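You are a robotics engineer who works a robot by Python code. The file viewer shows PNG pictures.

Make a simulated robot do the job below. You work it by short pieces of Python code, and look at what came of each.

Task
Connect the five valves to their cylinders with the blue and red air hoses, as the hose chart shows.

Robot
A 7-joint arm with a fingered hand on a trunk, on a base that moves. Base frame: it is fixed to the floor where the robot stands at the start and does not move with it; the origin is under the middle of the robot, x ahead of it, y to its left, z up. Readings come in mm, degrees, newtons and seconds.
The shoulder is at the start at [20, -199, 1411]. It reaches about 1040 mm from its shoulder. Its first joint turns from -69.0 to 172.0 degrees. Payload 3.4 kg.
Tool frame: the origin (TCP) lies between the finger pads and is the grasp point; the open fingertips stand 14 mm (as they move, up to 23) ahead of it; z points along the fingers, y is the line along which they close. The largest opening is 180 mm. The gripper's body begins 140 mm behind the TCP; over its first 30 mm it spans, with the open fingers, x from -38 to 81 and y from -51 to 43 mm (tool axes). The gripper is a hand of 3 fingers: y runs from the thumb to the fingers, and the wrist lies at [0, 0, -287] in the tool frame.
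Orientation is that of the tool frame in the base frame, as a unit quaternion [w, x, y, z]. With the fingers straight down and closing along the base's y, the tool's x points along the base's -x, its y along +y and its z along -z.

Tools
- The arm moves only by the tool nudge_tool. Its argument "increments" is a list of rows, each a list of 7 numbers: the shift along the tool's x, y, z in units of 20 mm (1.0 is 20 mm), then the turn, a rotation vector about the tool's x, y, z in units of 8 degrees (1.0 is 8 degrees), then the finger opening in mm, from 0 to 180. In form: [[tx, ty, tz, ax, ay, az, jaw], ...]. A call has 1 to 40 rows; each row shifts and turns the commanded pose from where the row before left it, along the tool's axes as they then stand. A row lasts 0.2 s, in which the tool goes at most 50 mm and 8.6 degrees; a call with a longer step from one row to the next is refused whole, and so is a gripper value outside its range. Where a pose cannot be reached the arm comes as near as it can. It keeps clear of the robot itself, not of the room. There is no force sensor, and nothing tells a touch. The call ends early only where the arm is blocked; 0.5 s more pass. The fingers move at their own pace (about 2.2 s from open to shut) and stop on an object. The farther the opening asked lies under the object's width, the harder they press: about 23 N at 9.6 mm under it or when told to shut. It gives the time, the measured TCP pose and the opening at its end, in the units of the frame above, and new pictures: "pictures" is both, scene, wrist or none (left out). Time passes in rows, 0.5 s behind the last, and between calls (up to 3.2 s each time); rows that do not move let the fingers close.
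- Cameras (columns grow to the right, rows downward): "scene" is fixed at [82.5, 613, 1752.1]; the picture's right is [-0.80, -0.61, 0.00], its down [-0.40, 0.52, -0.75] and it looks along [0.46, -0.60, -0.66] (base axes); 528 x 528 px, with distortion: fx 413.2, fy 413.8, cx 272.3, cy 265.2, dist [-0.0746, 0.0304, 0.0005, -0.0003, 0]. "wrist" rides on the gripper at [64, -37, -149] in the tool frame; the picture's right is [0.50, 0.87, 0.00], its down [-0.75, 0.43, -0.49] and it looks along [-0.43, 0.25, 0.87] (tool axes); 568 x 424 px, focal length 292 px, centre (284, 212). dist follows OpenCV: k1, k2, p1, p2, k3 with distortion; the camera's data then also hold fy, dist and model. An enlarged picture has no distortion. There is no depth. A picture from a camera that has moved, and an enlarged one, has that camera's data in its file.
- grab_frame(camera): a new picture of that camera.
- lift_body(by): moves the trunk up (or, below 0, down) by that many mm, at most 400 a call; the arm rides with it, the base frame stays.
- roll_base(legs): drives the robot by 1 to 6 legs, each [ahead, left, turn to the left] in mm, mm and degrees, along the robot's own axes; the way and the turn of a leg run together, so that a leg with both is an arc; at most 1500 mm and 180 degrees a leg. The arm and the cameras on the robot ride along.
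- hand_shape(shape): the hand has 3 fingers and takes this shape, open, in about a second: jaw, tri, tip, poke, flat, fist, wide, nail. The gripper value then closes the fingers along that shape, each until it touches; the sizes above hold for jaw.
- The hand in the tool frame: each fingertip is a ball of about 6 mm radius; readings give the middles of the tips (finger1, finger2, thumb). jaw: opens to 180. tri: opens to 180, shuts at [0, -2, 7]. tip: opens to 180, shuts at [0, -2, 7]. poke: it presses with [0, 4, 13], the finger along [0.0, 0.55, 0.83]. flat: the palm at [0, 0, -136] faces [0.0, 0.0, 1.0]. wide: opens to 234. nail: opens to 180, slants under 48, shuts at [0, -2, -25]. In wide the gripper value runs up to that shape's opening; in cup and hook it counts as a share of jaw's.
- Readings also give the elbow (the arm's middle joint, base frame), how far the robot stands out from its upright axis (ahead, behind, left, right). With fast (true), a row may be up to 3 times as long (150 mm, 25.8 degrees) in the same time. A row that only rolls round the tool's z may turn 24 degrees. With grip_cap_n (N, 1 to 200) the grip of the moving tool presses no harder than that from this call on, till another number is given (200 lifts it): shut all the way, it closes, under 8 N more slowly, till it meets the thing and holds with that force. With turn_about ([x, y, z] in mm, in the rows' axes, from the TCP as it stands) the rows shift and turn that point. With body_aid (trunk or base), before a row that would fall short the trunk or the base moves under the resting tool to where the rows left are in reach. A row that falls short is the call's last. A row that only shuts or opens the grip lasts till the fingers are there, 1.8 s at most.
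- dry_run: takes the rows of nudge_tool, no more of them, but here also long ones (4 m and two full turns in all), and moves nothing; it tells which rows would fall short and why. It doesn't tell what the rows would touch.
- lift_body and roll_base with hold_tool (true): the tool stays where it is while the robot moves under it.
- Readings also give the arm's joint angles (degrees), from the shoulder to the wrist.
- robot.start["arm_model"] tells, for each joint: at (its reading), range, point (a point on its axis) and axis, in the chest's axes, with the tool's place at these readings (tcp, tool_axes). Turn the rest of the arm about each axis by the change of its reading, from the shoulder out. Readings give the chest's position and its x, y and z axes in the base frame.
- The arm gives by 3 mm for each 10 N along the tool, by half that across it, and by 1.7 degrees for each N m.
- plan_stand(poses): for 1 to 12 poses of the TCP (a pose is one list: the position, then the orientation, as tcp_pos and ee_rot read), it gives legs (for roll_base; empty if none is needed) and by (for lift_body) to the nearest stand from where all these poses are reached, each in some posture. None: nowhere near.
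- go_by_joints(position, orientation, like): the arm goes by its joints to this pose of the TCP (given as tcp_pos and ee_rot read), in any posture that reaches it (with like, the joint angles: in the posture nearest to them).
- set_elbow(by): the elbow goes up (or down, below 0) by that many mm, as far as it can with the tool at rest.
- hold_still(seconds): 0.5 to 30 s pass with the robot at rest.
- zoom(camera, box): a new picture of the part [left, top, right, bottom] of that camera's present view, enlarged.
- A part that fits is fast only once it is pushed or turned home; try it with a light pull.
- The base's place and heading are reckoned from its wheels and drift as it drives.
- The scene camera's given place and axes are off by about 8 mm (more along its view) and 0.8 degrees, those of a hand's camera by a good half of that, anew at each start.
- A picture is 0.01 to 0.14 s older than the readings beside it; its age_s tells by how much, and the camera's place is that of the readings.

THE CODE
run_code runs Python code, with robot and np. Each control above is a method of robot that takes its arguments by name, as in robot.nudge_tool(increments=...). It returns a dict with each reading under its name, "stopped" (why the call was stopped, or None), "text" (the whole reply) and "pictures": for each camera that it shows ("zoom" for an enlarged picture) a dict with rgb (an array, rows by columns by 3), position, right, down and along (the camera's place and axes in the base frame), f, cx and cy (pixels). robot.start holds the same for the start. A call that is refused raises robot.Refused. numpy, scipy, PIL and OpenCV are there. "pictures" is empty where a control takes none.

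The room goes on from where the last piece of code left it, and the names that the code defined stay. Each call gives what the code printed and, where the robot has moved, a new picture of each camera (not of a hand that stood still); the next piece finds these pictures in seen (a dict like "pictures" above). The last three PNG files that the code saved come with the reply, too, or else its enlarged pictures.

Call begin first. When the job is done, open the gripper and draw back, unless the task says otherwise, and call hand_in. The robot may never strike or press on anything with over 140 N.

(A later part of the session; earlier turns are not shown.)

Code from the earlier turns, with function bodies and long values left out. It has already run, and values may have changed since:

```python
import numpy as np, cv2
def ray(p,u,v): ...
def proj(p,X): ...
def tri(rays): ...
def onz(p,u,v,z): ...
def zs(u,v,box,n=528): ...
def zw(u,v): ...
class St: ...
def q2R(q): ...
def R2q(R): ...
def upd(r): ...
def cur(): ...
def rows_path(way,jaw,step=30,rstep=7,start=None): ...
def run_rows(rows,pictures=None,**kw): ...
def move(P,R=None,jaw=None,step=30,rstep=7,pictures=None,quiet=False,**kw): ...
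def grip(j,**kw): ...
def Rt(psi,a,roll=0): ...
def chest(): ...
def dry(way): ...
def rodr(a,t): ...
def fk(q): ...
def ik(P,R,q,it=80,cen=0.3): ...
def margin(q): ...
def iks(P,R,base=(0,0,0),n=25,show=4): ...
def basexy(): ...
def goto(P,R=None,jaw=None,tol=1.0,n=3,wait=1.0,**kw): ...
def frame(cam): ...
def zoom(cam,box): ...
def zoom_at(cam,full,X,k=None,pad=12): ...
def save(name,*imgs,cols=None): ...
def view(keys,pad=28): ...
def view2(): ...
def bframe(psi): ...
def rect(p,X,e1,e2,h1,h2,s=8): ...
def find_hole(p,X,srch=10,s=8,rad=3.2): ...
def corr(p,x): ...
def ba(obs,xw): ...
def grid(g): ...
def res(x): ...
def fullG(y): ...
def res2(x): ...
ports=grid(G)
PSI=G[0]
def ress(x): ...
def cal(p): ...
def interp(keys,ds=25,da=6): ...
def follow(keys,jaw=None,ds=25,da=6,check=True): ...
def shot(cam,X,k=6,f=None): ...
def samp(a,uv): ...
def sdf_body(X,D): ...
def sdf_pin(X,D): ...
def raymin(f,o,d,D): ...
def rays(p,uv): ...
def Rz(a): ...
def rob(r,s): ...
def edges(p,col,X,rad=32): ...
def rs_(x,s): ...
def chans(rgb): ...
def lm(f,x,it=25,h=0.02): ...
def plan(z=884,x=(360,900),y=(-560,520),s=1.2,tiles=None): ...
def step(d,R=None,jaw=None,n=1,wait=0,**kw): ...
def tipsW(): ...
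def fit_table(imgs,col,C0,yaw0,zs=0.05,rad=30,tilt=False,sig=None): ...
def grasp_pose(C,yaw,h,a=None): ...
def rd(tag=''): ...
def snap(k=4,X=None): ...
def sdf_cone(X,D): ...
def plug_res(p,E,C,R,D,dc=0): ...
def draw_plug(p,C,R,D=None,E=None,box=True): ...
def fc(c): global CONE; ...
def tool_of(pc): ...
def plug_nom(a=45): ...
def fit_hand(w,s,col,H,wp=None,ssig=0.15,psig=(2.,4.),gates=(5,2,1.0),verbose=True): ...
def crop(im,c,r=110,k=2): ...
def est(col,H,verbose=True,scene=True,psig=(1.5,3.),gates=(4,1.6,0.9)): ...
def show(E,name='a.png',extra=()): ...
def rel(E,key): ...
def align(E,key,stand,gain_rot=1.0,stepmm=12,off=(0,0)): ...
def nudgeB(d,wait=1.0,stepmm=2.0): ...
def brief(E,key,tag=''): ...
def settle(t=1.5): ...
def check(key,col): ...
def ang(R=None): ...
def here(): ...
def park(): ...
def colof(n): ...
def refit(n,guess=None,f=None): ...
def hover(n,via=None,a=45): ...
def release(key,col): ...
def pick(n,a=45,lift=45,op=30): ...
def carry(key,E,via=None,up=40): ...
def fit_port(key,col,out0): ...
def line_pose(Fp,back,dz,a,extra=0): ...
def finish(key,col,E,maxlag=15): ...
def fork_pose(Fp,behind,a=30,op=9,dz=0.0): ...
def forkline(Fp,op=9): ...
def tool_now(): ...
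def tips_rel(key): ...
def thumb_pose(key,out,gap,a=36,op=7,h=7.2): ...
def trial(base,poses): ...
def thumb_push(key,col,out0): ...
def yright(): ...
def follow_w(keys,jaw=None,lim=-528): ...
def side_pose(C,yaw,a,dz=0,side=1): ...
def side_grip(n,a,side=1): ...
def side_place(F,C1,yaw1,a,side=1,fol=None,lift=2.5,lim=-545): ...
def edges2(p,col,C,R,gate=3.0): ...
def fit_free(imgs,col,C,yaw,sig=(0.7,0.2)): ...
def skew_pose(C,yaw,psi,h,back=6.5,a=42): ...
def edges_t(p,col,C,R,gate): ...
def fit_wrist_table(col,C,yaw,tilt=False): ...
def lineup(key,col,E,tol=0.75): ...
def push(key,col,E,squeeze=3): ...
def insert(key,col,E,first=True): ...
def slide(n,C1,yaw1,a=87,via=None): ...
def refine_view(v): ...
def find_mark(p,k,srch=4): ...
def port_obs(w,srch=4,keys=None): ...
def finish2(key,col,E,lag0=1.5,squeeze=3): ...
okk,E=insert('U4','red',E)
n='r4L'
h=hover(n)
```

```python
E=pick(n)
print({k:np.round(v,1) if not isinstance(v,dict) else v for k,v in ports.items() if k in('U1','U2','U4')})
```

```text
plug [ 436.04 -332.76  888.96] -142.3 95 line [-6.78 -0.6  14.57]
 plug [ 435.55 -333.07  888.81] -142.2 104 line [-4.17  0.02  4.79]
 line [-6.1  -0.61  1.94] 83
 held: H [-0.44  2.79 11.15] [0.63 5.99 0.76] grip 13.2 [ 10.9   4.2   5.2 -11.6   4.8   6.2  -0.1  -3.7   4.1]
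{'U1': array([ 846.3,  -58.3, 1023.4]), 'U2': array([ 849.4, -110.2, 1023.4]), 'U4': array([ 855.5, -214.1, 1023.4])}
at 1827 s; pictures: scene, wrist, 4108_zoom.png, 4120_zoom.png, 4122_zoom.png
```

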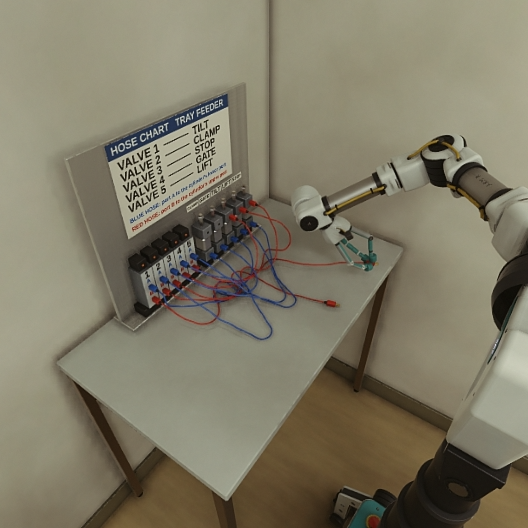

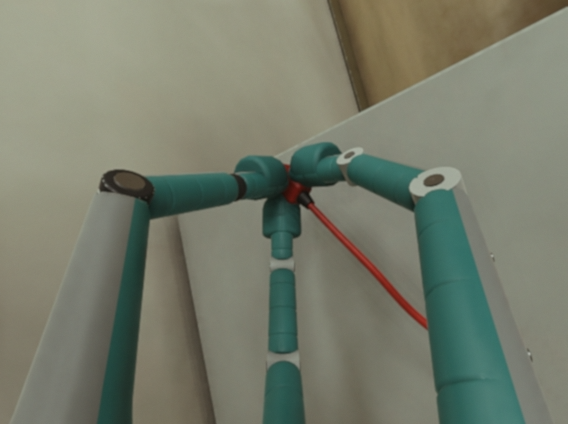

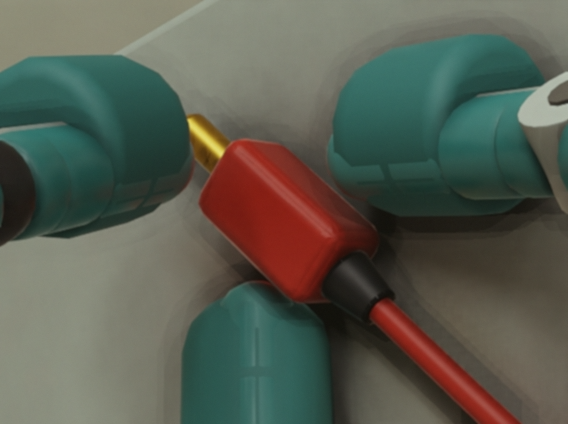

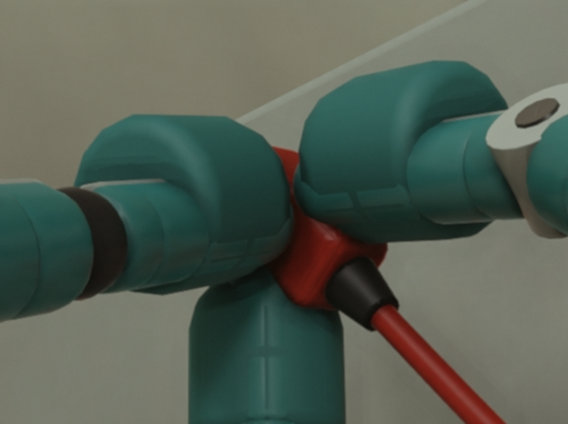

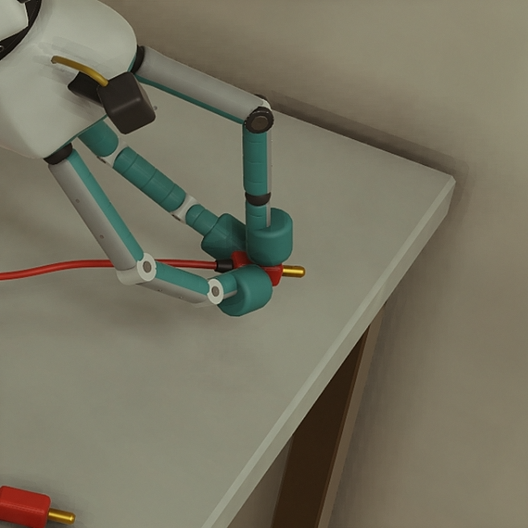

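```python
z=robot.zoom(camera='scene',box=[130,190,330,390])
print(np.round(ports['B4'],1),np.round(ports['B2'],1),here(), np.linalg.norm(ports['B4']-np.array(here()[:3])))
```

```text
[839.2  61.5 945.4] [834.5 141.3 945.4] [np.float64(438.7), np.float64(-330.7), np.float64(944.7), np.float64(-142.60556799679375), np.float64(44.74026542399887)] 560.5249868888696
at 1827 s; pictures: 4124_zoom.png
```

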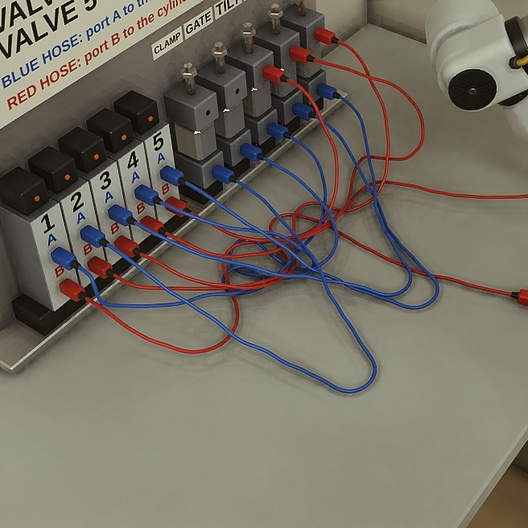

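```python
ok=carry('U2',E,via=[[540,-290,1040,-100,55],[670,-160,1085,-25,45]],up=25)
print(ok, yright())
z=robot.zoom(camera='scene',box=[130,170,350,390])
```

```text
followed to [ 771.6 -116.  1047.6] elb [ 272. -340. 1342.] q [  95.   54. -124.  102.   18.  -38.  -87.]
True -436.4
at 1834 s; pictures: scene, wrist, 4128_zoom.png
```

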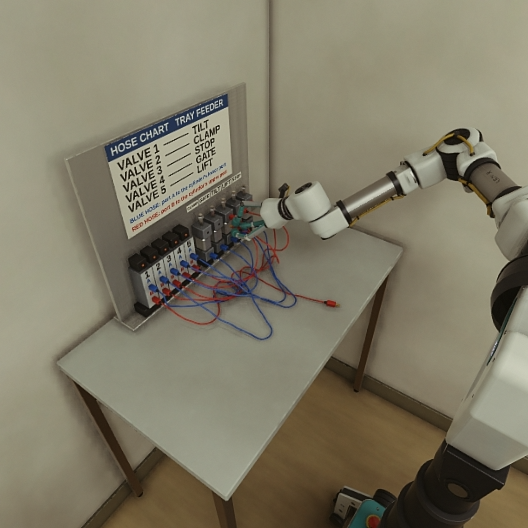

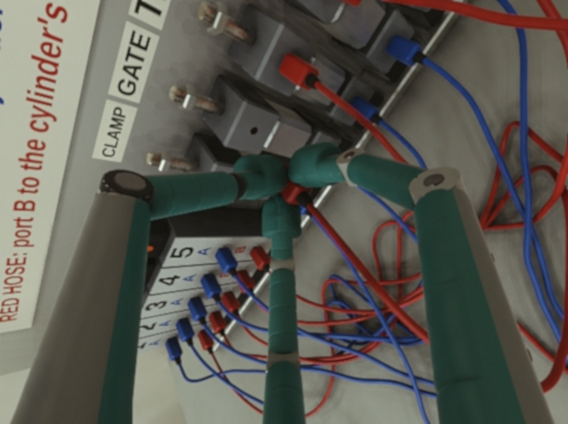

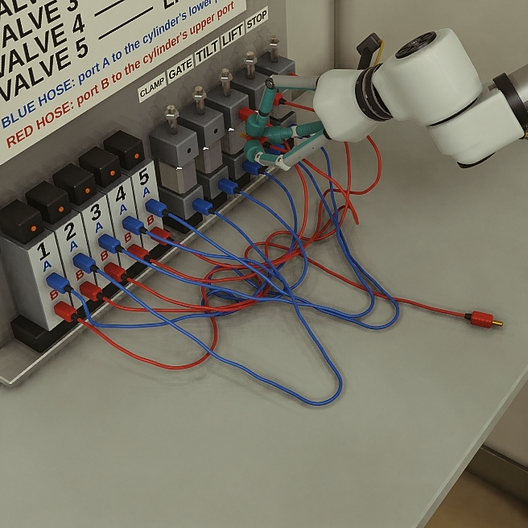

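```python
okk,E=insert('U2','red',E)
print(okk)
```

```text
far tip [-42.71   0.85  12.03] ang [ 1.03 -1.21] | H [-0.72  3.39 12.22] [0.07 9.8  0.91] | tool [-76.27  -0.37  22.56] sd 0.49 np 1 grip 12.8
25mm tip [-24.09  -0.09  -0.05] ang [-0.05  0.09] | H [-0.77  3.52 12.51] [-0.32  9.99  0.89] | tool [-58.1   -0.72   9.96] sd 0.39 np 1 grip 12.8
7mm tip [-7.68 -0.78  2.15] ang [-0.48  0.  ] | H [-0.78  3.5  12.46] [-0.49 10.1   0.56] | tool [-41.66  -1.21  12.14] sd 0.41 np 1 grip 12.8
  line [-1.68  0.03 -1.49] [-0.58 -0.23] sd 0.41 dH [-0.1   0.14  0.16]
  line [-3.01  0.62  0.02] [-0.59  0.07] sd 0.40 dH [-0.03  0.07  0.07]
  cmd/tool/tip: enter 4/3.2/2.9 g13, p 8/6.9/6.3 g13, p 12/9.5/7.5 g12, p 16/11.9/9.0 g13, p 18/14.5/12.8 g14, home 20/14.7/12.8 g13, pull 10/13.1/12.6 g12
check U2 out by 0.09 +-0.24 [ 0.11 -0.1  -4.32 -0.67 -0.16] [43, 0, 34]
True
at 1860 s; pictures: scene, wrist, a.png
```

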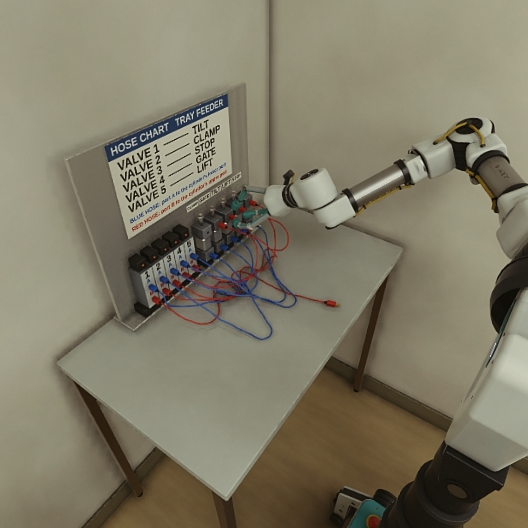

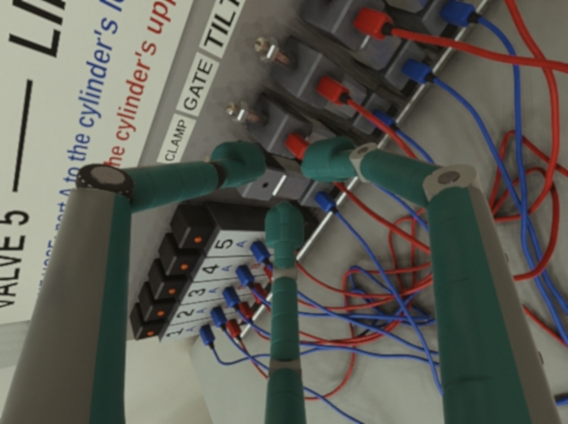

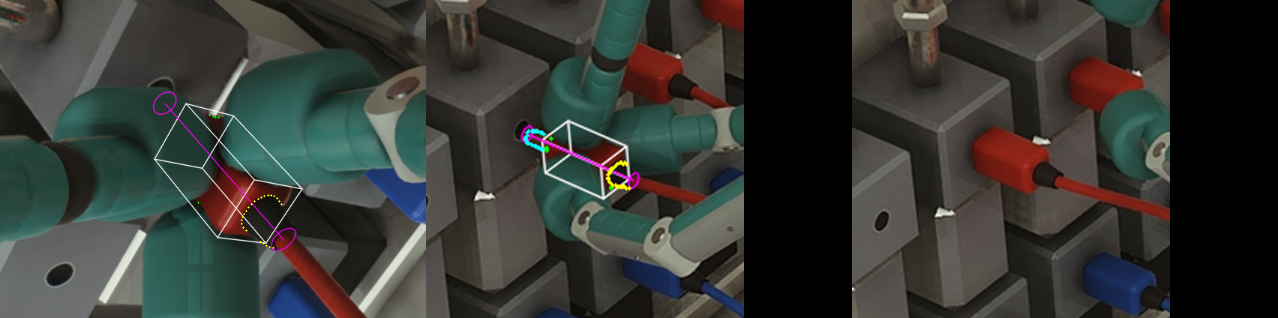

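```python
step([-30,0,50],n=3); park()
n='r2L'
_=refit(n)
z=robot.zoom(camera='scene',box=[130,170,350,390])
h=hover(n); print(h)
```

```text
followed to [ 722.4   42.9 1218.7] elb [ 310. -285. 1430.] q [ 110.   43. -115.  119.   39.  -64.  -88.]
r2L [ 460.38 -152.85  888.8 ] -160.2 199 199 moved [-0.01 -0.   -0.  ]
followed to [ 462.5 -150.7  931.1] elb [ 357. -229. 1307.] q [  86.   33. -112.   77.  110. -106.   23.]
True
at 1872 s; pictures: scene, wrist, 4227_zoom.png, 4228_zoom.png
```

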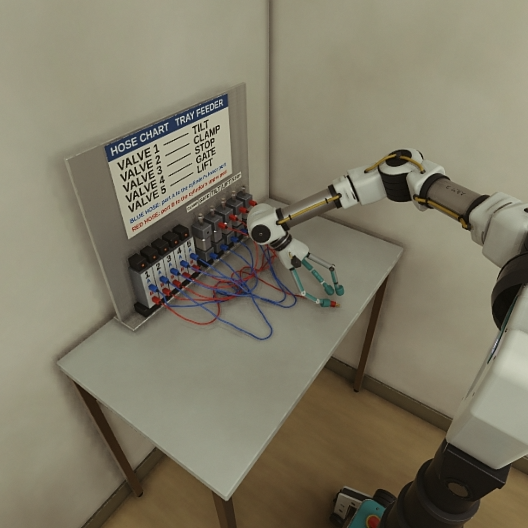

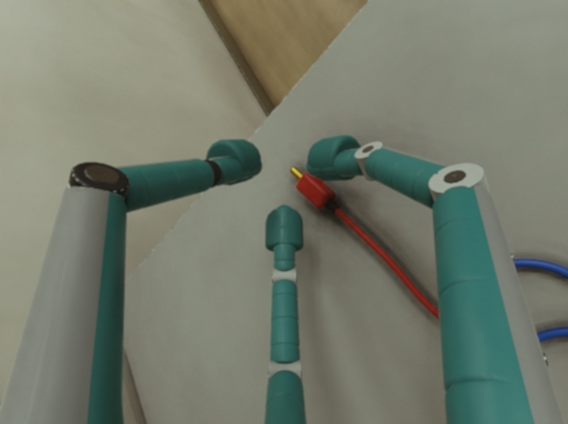

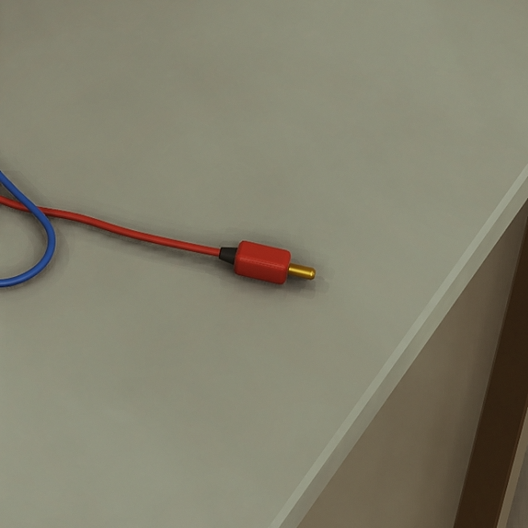

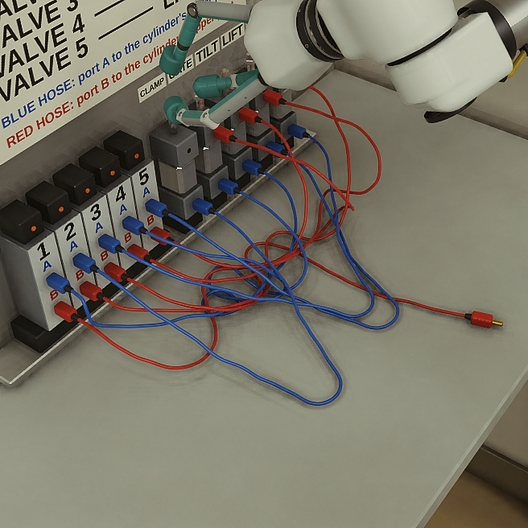

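```python
E=pick(n)
h=here()
ok=follow([h,[h[0]+25,h[1]+5,990,h[3],50],[540,-140,1040,-125,55],[590,-110,1055,-80,55]])
settle(1.0)
z=robot.zoom(camera='scene',box=[130,170,350,390])
```

```text
plug [ 462.17 -155.46  888.65] -160.0 87 line [-6.83  0.29 14.16]
 plug [ 460.26 -155.18  888.96] -160.0 103 line [-4.21 -0.57  7.88]
 line [-6.78 -0.12  1.47] 95
 held: H [-0.33  2.4  11.73] [-0.14  4.39 -0.14] grip 11.2 [ 10.2   5.8   6.4 -10.8   5.8   6.6   0.3  -5.9   4.7]
followed to [ 587.  -109.6 1055.6] elb [ 353. -229. 1413.] q [ 105.   33. -119.  108.   80.  -98.  -27.]
at 1893 s; pictures: scene, wrist, 4261_zoom.png, 4263_zoom.png, 4267_zoom.png
```

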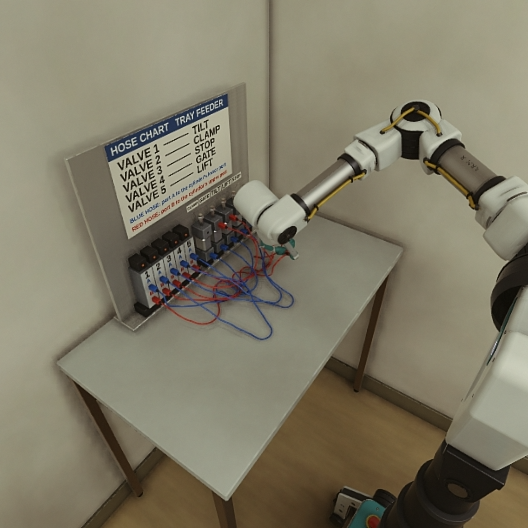

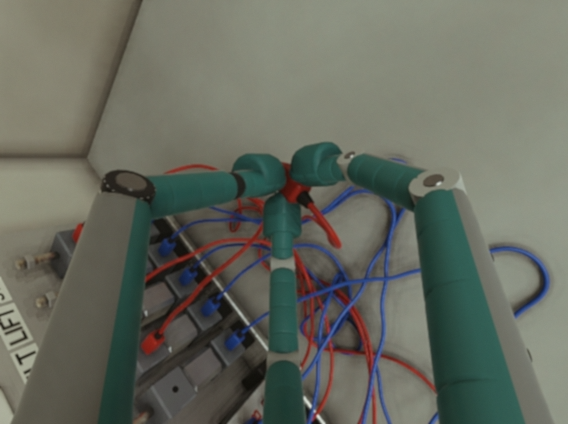

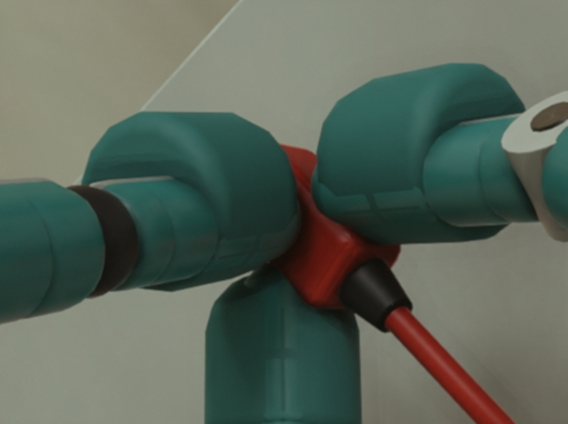

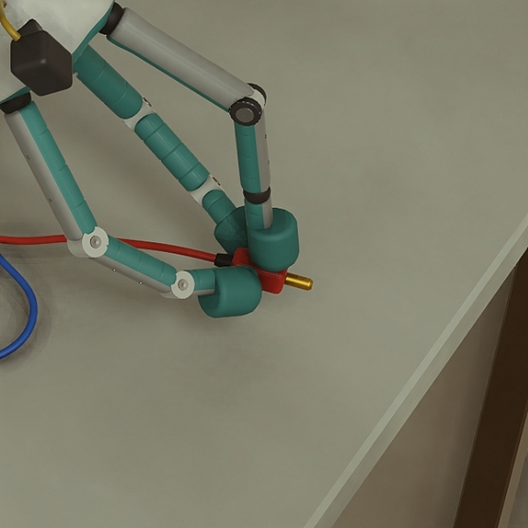

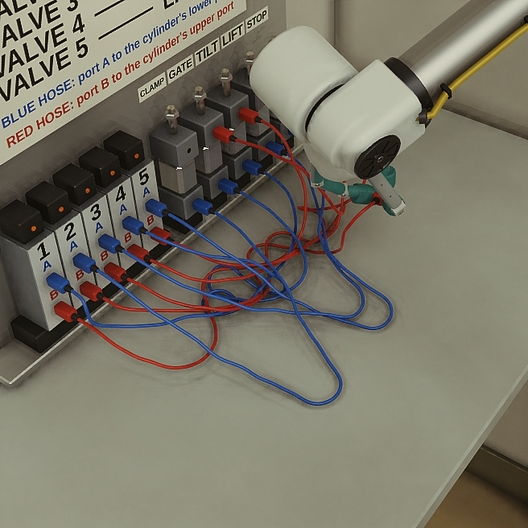

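```python
T=ports['U1'];Pe=T+Rz(PSI)@np.array([-75,0,25])
ok=follow([here(),[690,-75,1070,-20,43],[*Pe,PSI,36]])
settle(1.2)
z=robot.zoom(camera='scene',box=[130,170,350,390])
```

```text
followed to [ 771.5  -62.8 1047.8] elb [ 297. -314. 1348.] q [  92.   49. -122.  102.   15.  -43.  -82.]
at 1898 s; pictures: scene, wrist, 4272_zoom.png
```

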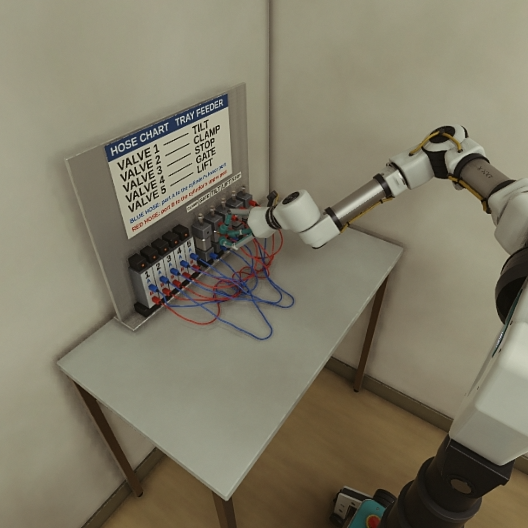

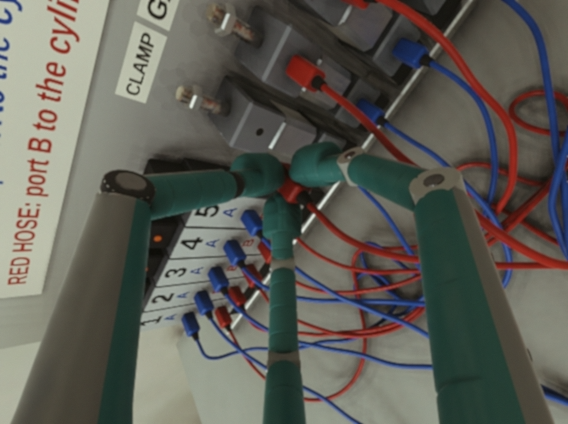

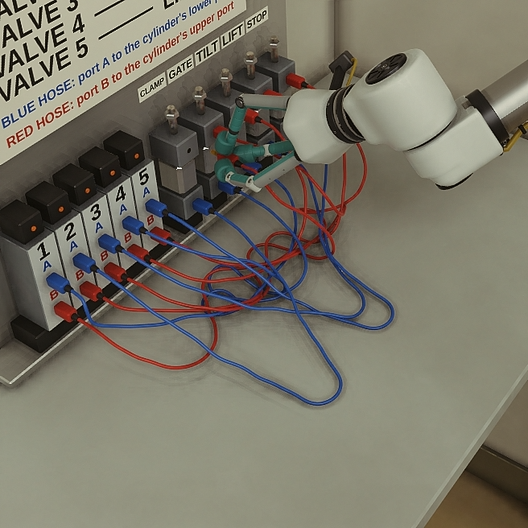

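```python
okk,E=insert('U1','red',E)
print(okk)
```

```text
far tip [-39.66   1.37  16.34] ang [0.2  2.72] | H [-0.68  2.97 13.52] [-1.05  6.54 -0.13] | tool [-74.62   0.58  25.43] sd 0.41 np 2 grip 10.6
25mm tip [-24.8    0.41  -0.07] ang [-0.16  0.02] | H [-0.73  2.97 13.53] [-1.37  6.49 -0.04] | tool [-59.29  -0.27  10.66] sd 0.40 np 3 grip 10.6
7mm tip [-6.11  0.32  0.99] ang [-0.06  0.21] | H [-0.6   2.83 13.14] [-1.24  6.24  0.08] | tool [-40.38  -0.27  11.29] sd 0.61 np 0 grip 10.6
  line [-3.1  -0.43 -1.83] [-0.34 -0.14] sd 0.56 dH [ 0.04  0.03 -0.06]
  line [-2.55 -0.41 -1.04] [-0.13 -0.02] sd 0.55 dH [ 0.05 -0.02 -0.17]
  line [-3.34 -0.74  0.08] [-0.26 -0.03] sd 0.57 dH [ 0.03 -0.06 -0.26]
  at detent [12.24  0.27  0.16] [ 0.01 -0.33] enter 4/3.0/2.7 g11, p 8/6.1/5.0 g12, p 12/9.1/6.3 g11, p 16/10.6/7.8 g11, p 18/12.4/9.0 g10, p 20/15.3/12.1 g9, p 23/16.0/12.2 g9
in port U1 out -0.27 [-0.05 -0.13] rot [-4.67 -0.7   0.22] 0
check U1 out by 0.11 +-0.24 [ 0.08 -0.07 -3.2  -0.42  0.22] [50, 0, 36]
True
at 1930 s; pictures: scene, wrist, a.png
```

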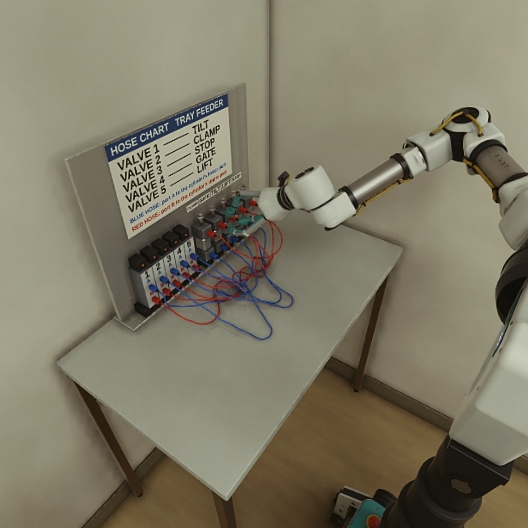

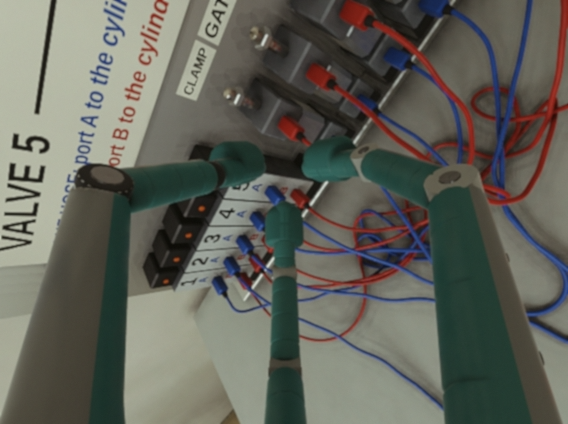

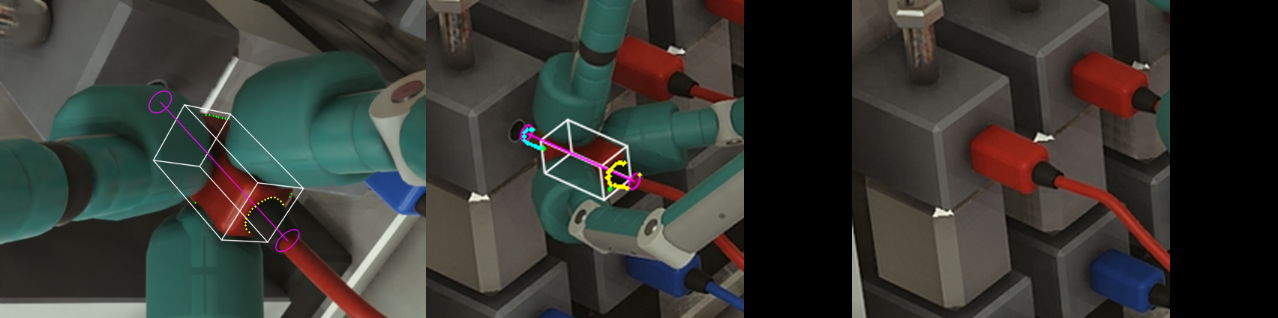

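```python
step([-40,0,60],n=3)
h=here();print(h)
ok=follow([h,[600,-120,1200,PSI,40]])
settle(1.5)
for k in ['A','B','L','U']:
    for i in range(1,6):
        try: check(k+str(i),'blue' if k in 'AL' else 'red')
        except Exception as e: print(k,i,'err',e)
z1=robot.zoom(camera='scene',box=[128,235,218,325])
z2=robot.zoom(camera='scene',box=[185,185,275,275])
z3=robot.zoom(camera='scene',box=[90,80,350,340])
```

```text
[np.float64(689.2), np.float64(-61.4), np.float64(1170.1), np.float64(3.408025259698422), np.float64(38.683454897560985)]
followed to [ 603.9 -121.1 1200.9] elb [ 148. -406. 1393.] q [ 117.   74. -122.  138.   41.  -61. -104.]
check A1 out by 0.21 +-0.16 [ 0.2  -0.12 -5.04 -0.95 -0.07] [111, 0, 42]
check A2 out by 0.03 +-0.16 [ 0.13 -0.08 -1.76 -0.67 -0.05] [112, 0, 38]
check A3 out by 0.20 +-0.16 [-0.    0.   -3.33 -0.4   0.49] [110, 0, 39]
check A4 out by 0.05 +-0.16 [-0.02  0.02 -3.39 -0.35  0.31] [113, 0, 42]
check A5 out by 0.09 +-0.16 [-0.02  0.02 -3.95 -0.39  0.31] [87, 0, 21]
check B1 out by 0.28 +-0.18 [ 0.18 -0.1  -1.53 -0.9   0.22] [88, 0, 28]
check B2 out by 0.11 +-0.17 [-0.08  0.05 -0.15 -0.69  0.71] [88, 0, 27]
check B3 out by 0.17 +-0.19 [ 0.02 -0.01 -8.12 -0.69  0.26] [59, 0, 28]
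check B4 out by 0.03 +-0.21 [ 0.04 -0.03 -2.38 -0.58  0.29] [52, 0, 24]
check B5 out by 0.01 +-0.20 [-0.02  0.01 -4.86 -0.03  0.19] [58, 0, 16]
check L1 out by 0.10 +-0.26 [-0.06  0.05  3.46 -0.42  0.24] [30, 0, 32]
check L2 out by 0.44 +-0.28 [ 0.02 -0.02  9.37 -0.29 -0.21] [17, 0, 34]
check L3 out by 0.28 +-0.29 [ 0.03 -0.03  3.17 -0.23 -0.25] [10, 0, 32]
check L4 out by 0.30 +-0.29 [ 0.04 -0.04  3.47 -0.39 -0.29] [6, 0, 29]
check L5 out by 0.04 +-0.23 [ 0.03 -0.03  8.41 -0.54  0.19] [65, 0, 38]
check U1 out by -0.09 +-0.16 [ 0.09 -0.08 -1.98 -0.8   0.67] [75, 0, 34]
check U2 out by 0.10 +-0.22 [ 0.11 -0.1  -2.55 -0.71 -0.12] [47, 0, 34]
check U3 out by 0.30 +-0.22 [ 0.12 -0.13 -4.21 -0.71 -0.24] [40, 0, 34]
check U4 out by 0.22 +-0.20 [-0.02  0.03 -3.41 -0.19  0.21] [44, 0, 33]
check U5 out by -0.02 +-0.20 [ 0.25 -0.32 -0.86 -1.26 -0.85] [78, 0, 32]
at 1934 s; pictures: scene, wrist, 4427_zoom.png, 4428_zoom.png, 4429_zoom.png
```

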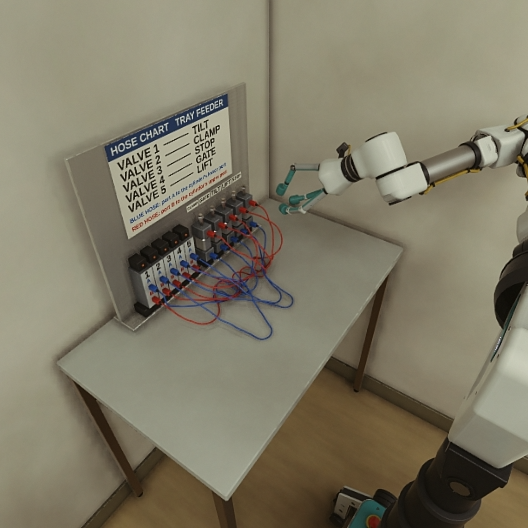

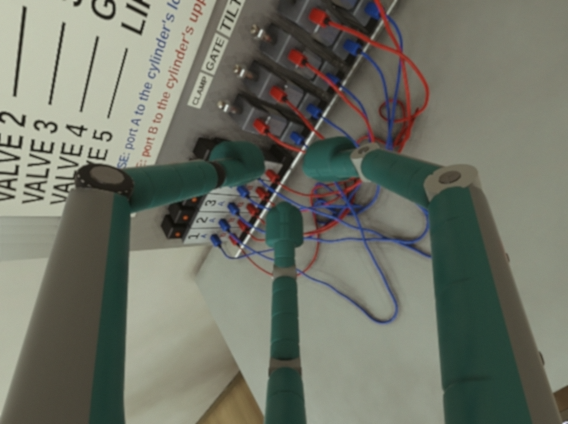

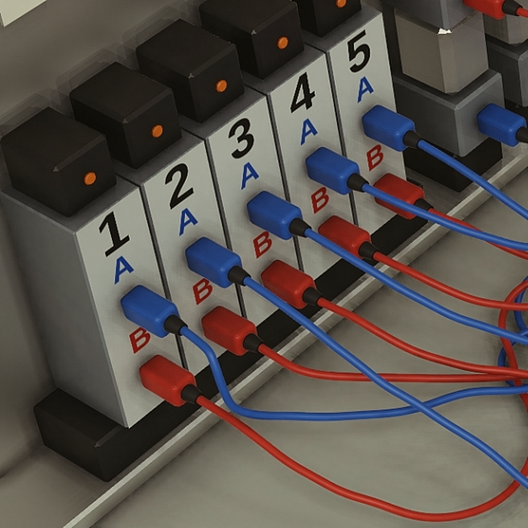

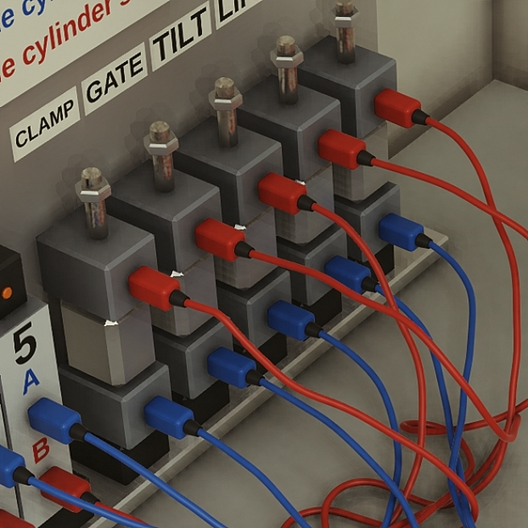

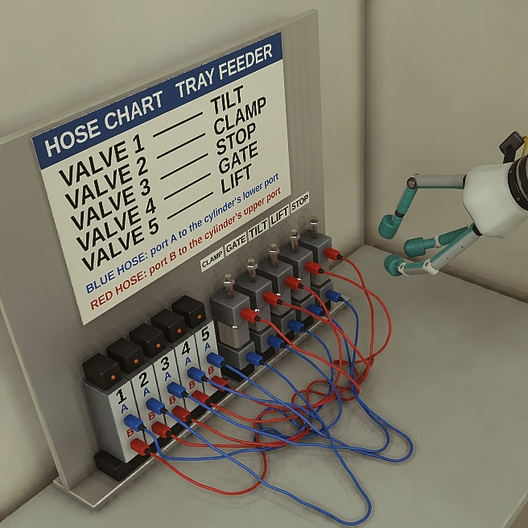

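```python
from PIL import Image
import cv2
def mosaic(cam,x0,y0,x1,y1,nx,ny,S):
    # stitch undistorted zooms onto one virtual pinhole picture
    tiles=[]
    for j in range(ny):
        for i in range(nx):
            w=(x1-x0)/nx;hh=(y1-y0)/ny
            b=[x0+i*w-4,y0+j*hh-4,x0+(i+1)*w+4,y0+(j+1)*hh+4]
            tiles.append(robot.zoom(camera=cam,box=[int(round(v)) for v in b])['pictures']['zoom'])
    f=S
    ext=[]
    for t in tiles:
        H_,W_=t['rgb'].shape[:2]
        ext.append([(0-t['cx'])/t['f'],(0-t['cy'])/t['f'],(W_-t['cx'])/t['f'],(H_-t['cy'])/t['f']])
    ext=np.array(ext);u0,v0=ext[:,0].min(),ext[:,1].min();u1,v1=ext[:,2].max(),ext[:,3].max()
    W=int((u1-u0)*f);Hh=int((v1-v0)*f);out=np.zeros((Hh,W,3),np.uint8)
    for t in tiles:
        s=f/t['f'];M=np.array([[s,0,-t['cx']*s-u0*f],[0,s,-t['cy']*s-v0*f]])
        im=cv2.warpAffine(t['rgb'],M,(W,Hh),flags=cv2.INTER_CUBIC)
        m=cv2.warpAffine(np.ones(t['rgb'].shape[:2],np.uint8),M,(W,Hh),flags=cv2.INTER_NEAREST)
        m=cv2.erode(m,np.ones((7,7),np.uint8))>0
        out[m]=im[m]
    return out
o=mosaic('scene',140,190,305,345,2,2,3200)
Image.fromarray(np.clip(o*1.35,0,255).astype(np.uint8)).save('mos1.png')
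print(o.shape)
```

```text
(1313, 1351, 3)
at 1934 s; pictures: mos1.png
```

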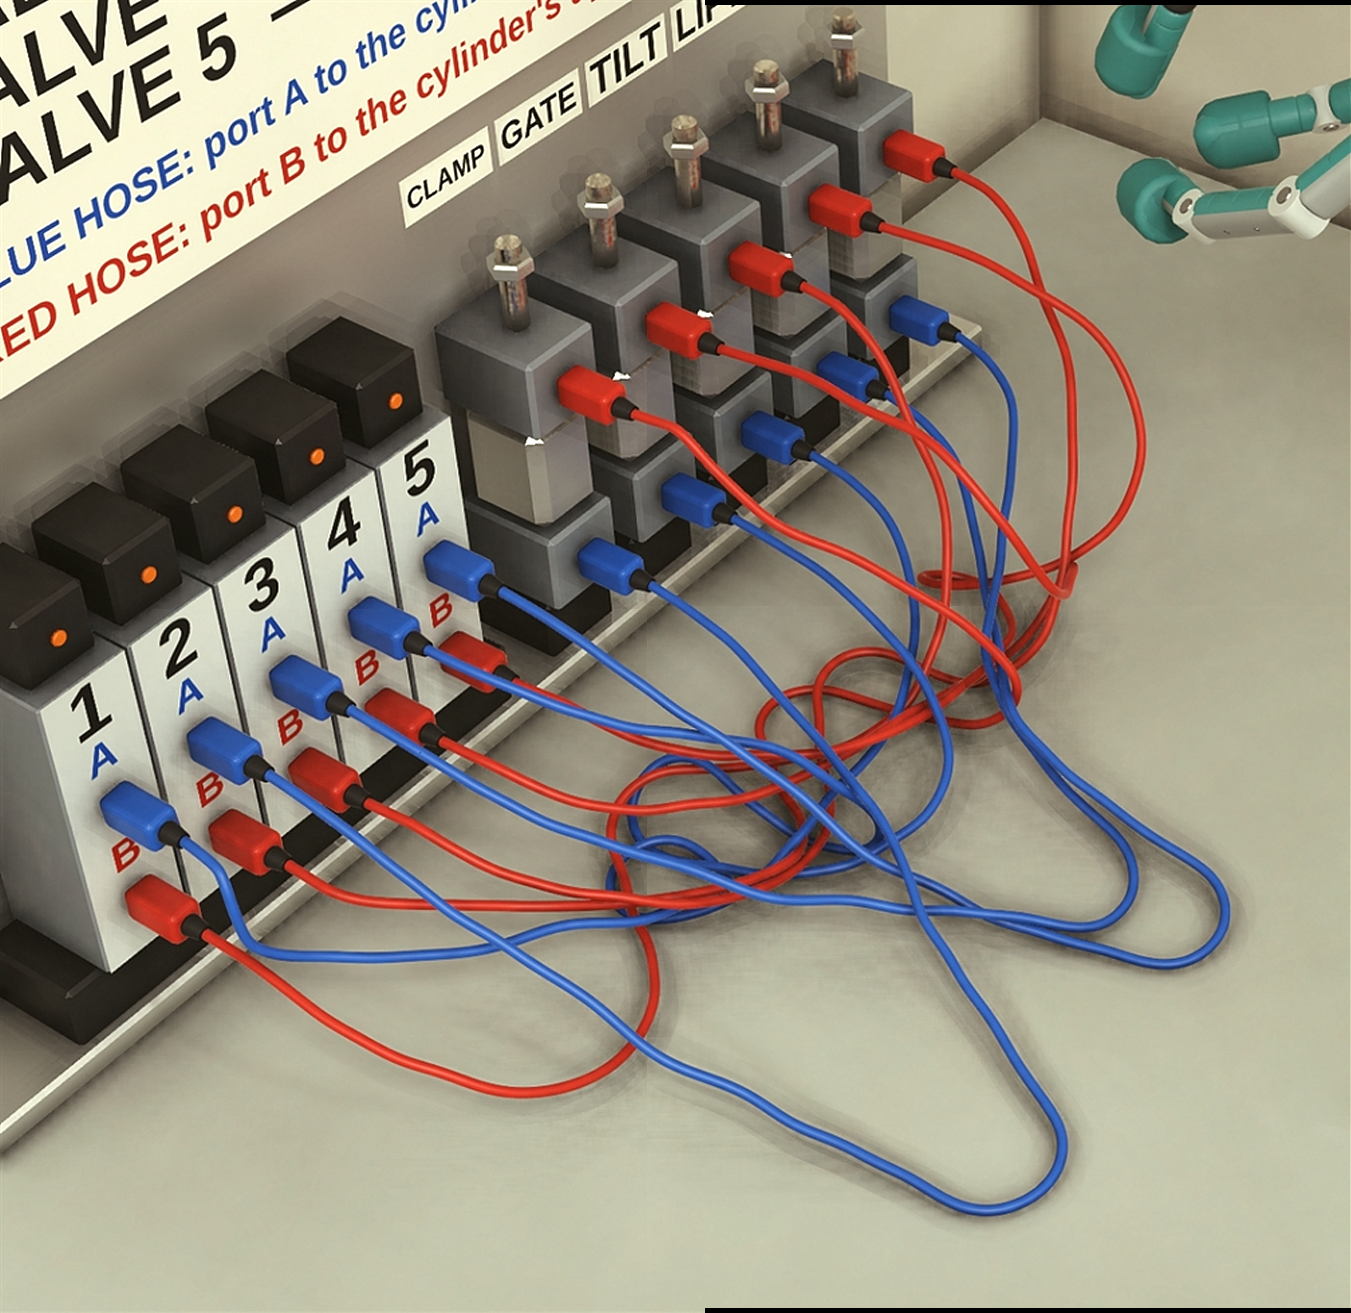

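```python
h=here()
ok=follow([h,[640,-60,1100,PSI,65]],jaw=150)
settle(2.0)
print(yright())
o=mosaic('wrist',150,20,480,350,2,2,1100)
Image.fromarray(np.clip(o*1.35,0,255).astype(np.uint8)).save('mos2.png')
```

```text
followed to [ 641.4  -63.  1099.8] elb [ 271. -328. 1433.] q [ 115.   51. -121.  118.   74.  -62. -113.]
-420.4
at 1938 s; pictures: scene, wrist, mos2.png
```

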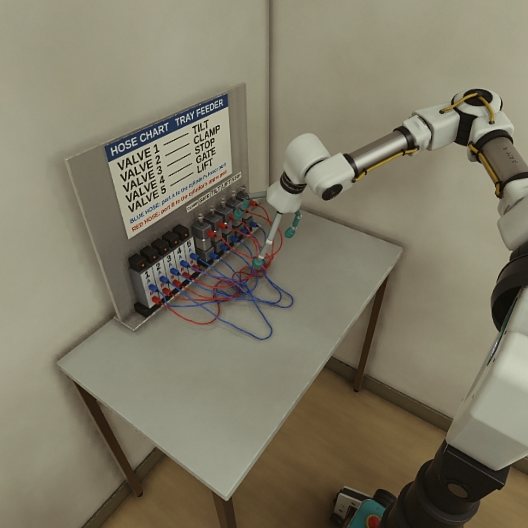

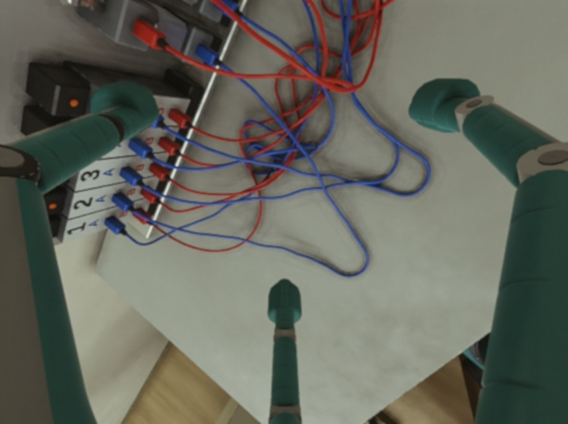

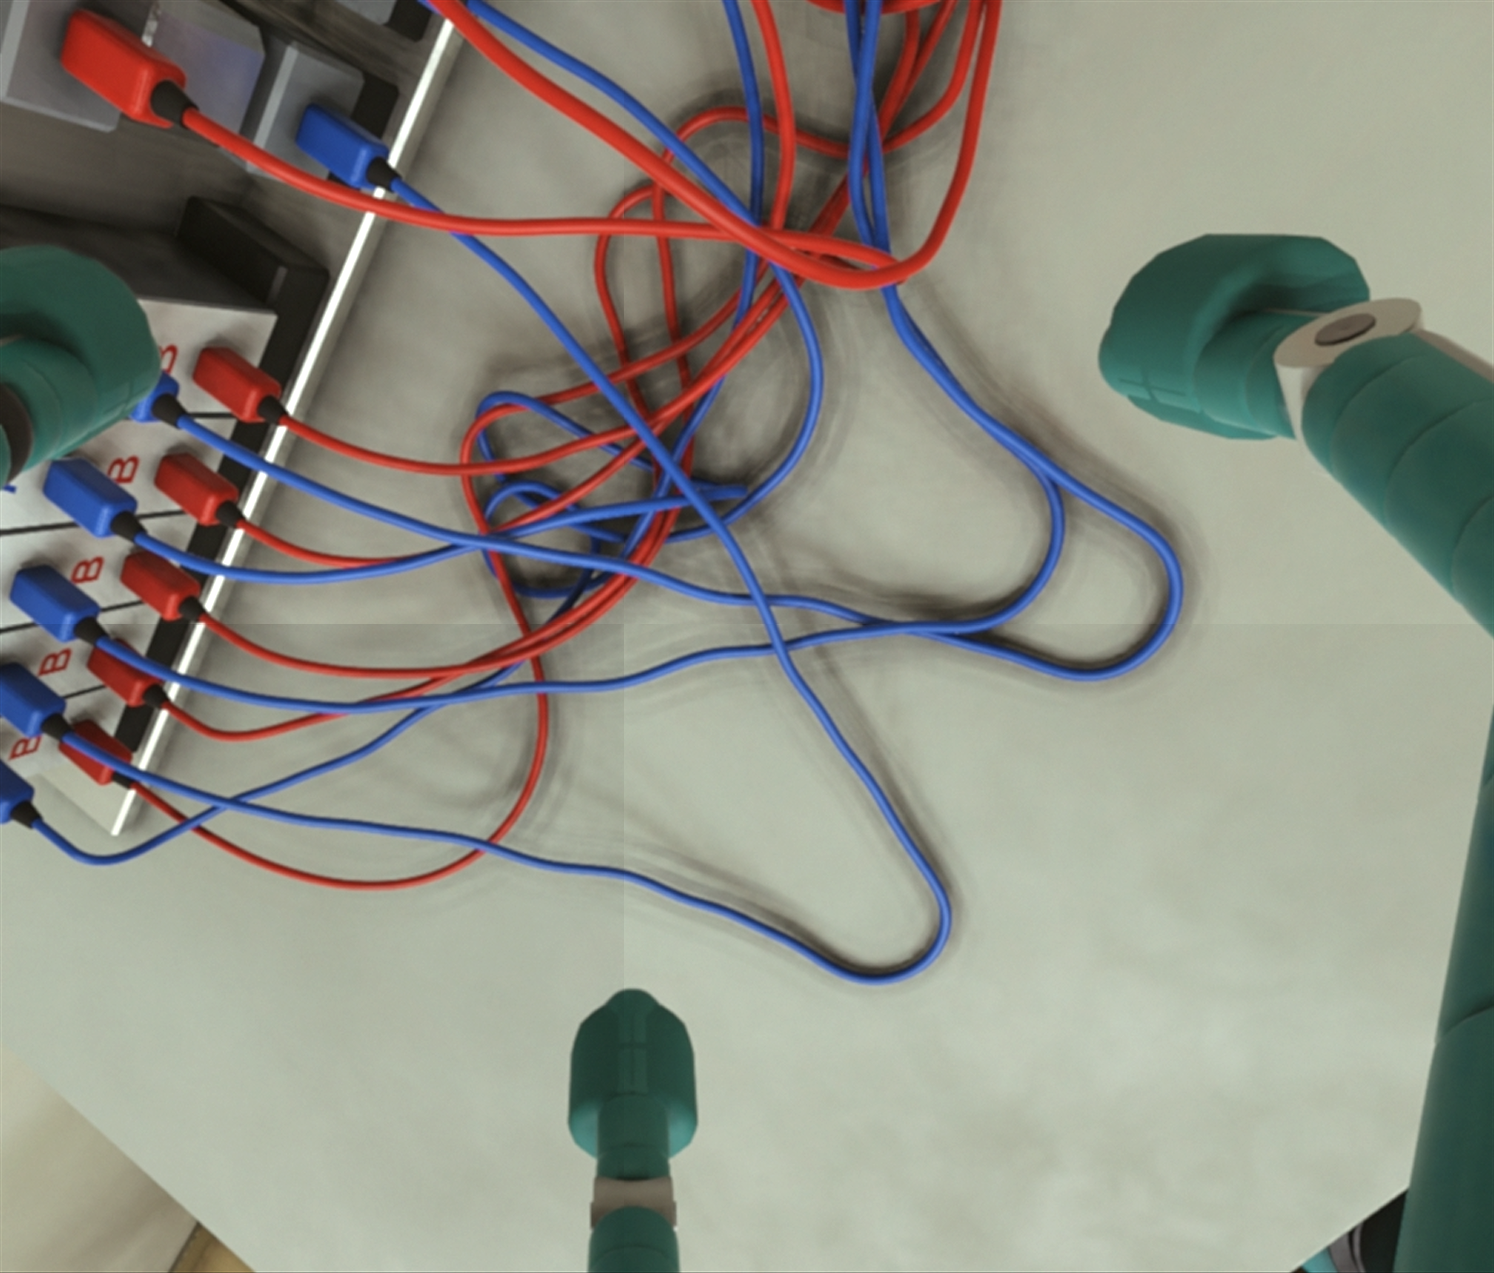

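```python
h=here()
ok=follow([h,[660,-160,1110,PSI,65]],jaw=150)
settle(1.5)
print(yright())
o=mosaic('wrist',170,20,450,300,2,2,1300)
Image.fromarray(np.clip(o*1.35,0,255).astype(np.uint8)).save('mos3.png')
ok=follow([here(),[600,-110,1060,PSI,45]],jaw=150)
settle(1.5)
o=mosaic('wrist',200,20,480,300,2,2,1300)
Image.fromarray(np.clip(o*1.35,0,255).astype(np.uint8)).save('mos4.png')
```

```text
followed to [ 658.3 -158.5 1111.3] elb [ 231. -364. 1424.] q [ 116.   59. -121.  112.   79.  -61. -128.]
-455.4
followed to [ 598.9 -108.6 1057.3] elb [ 182. -398. 1348.] q [  98.   70. -123.  133.   25.  -57.  -95.]
at 1943 s; pictures: scene, wrist, mos3.png, mos4.png
```

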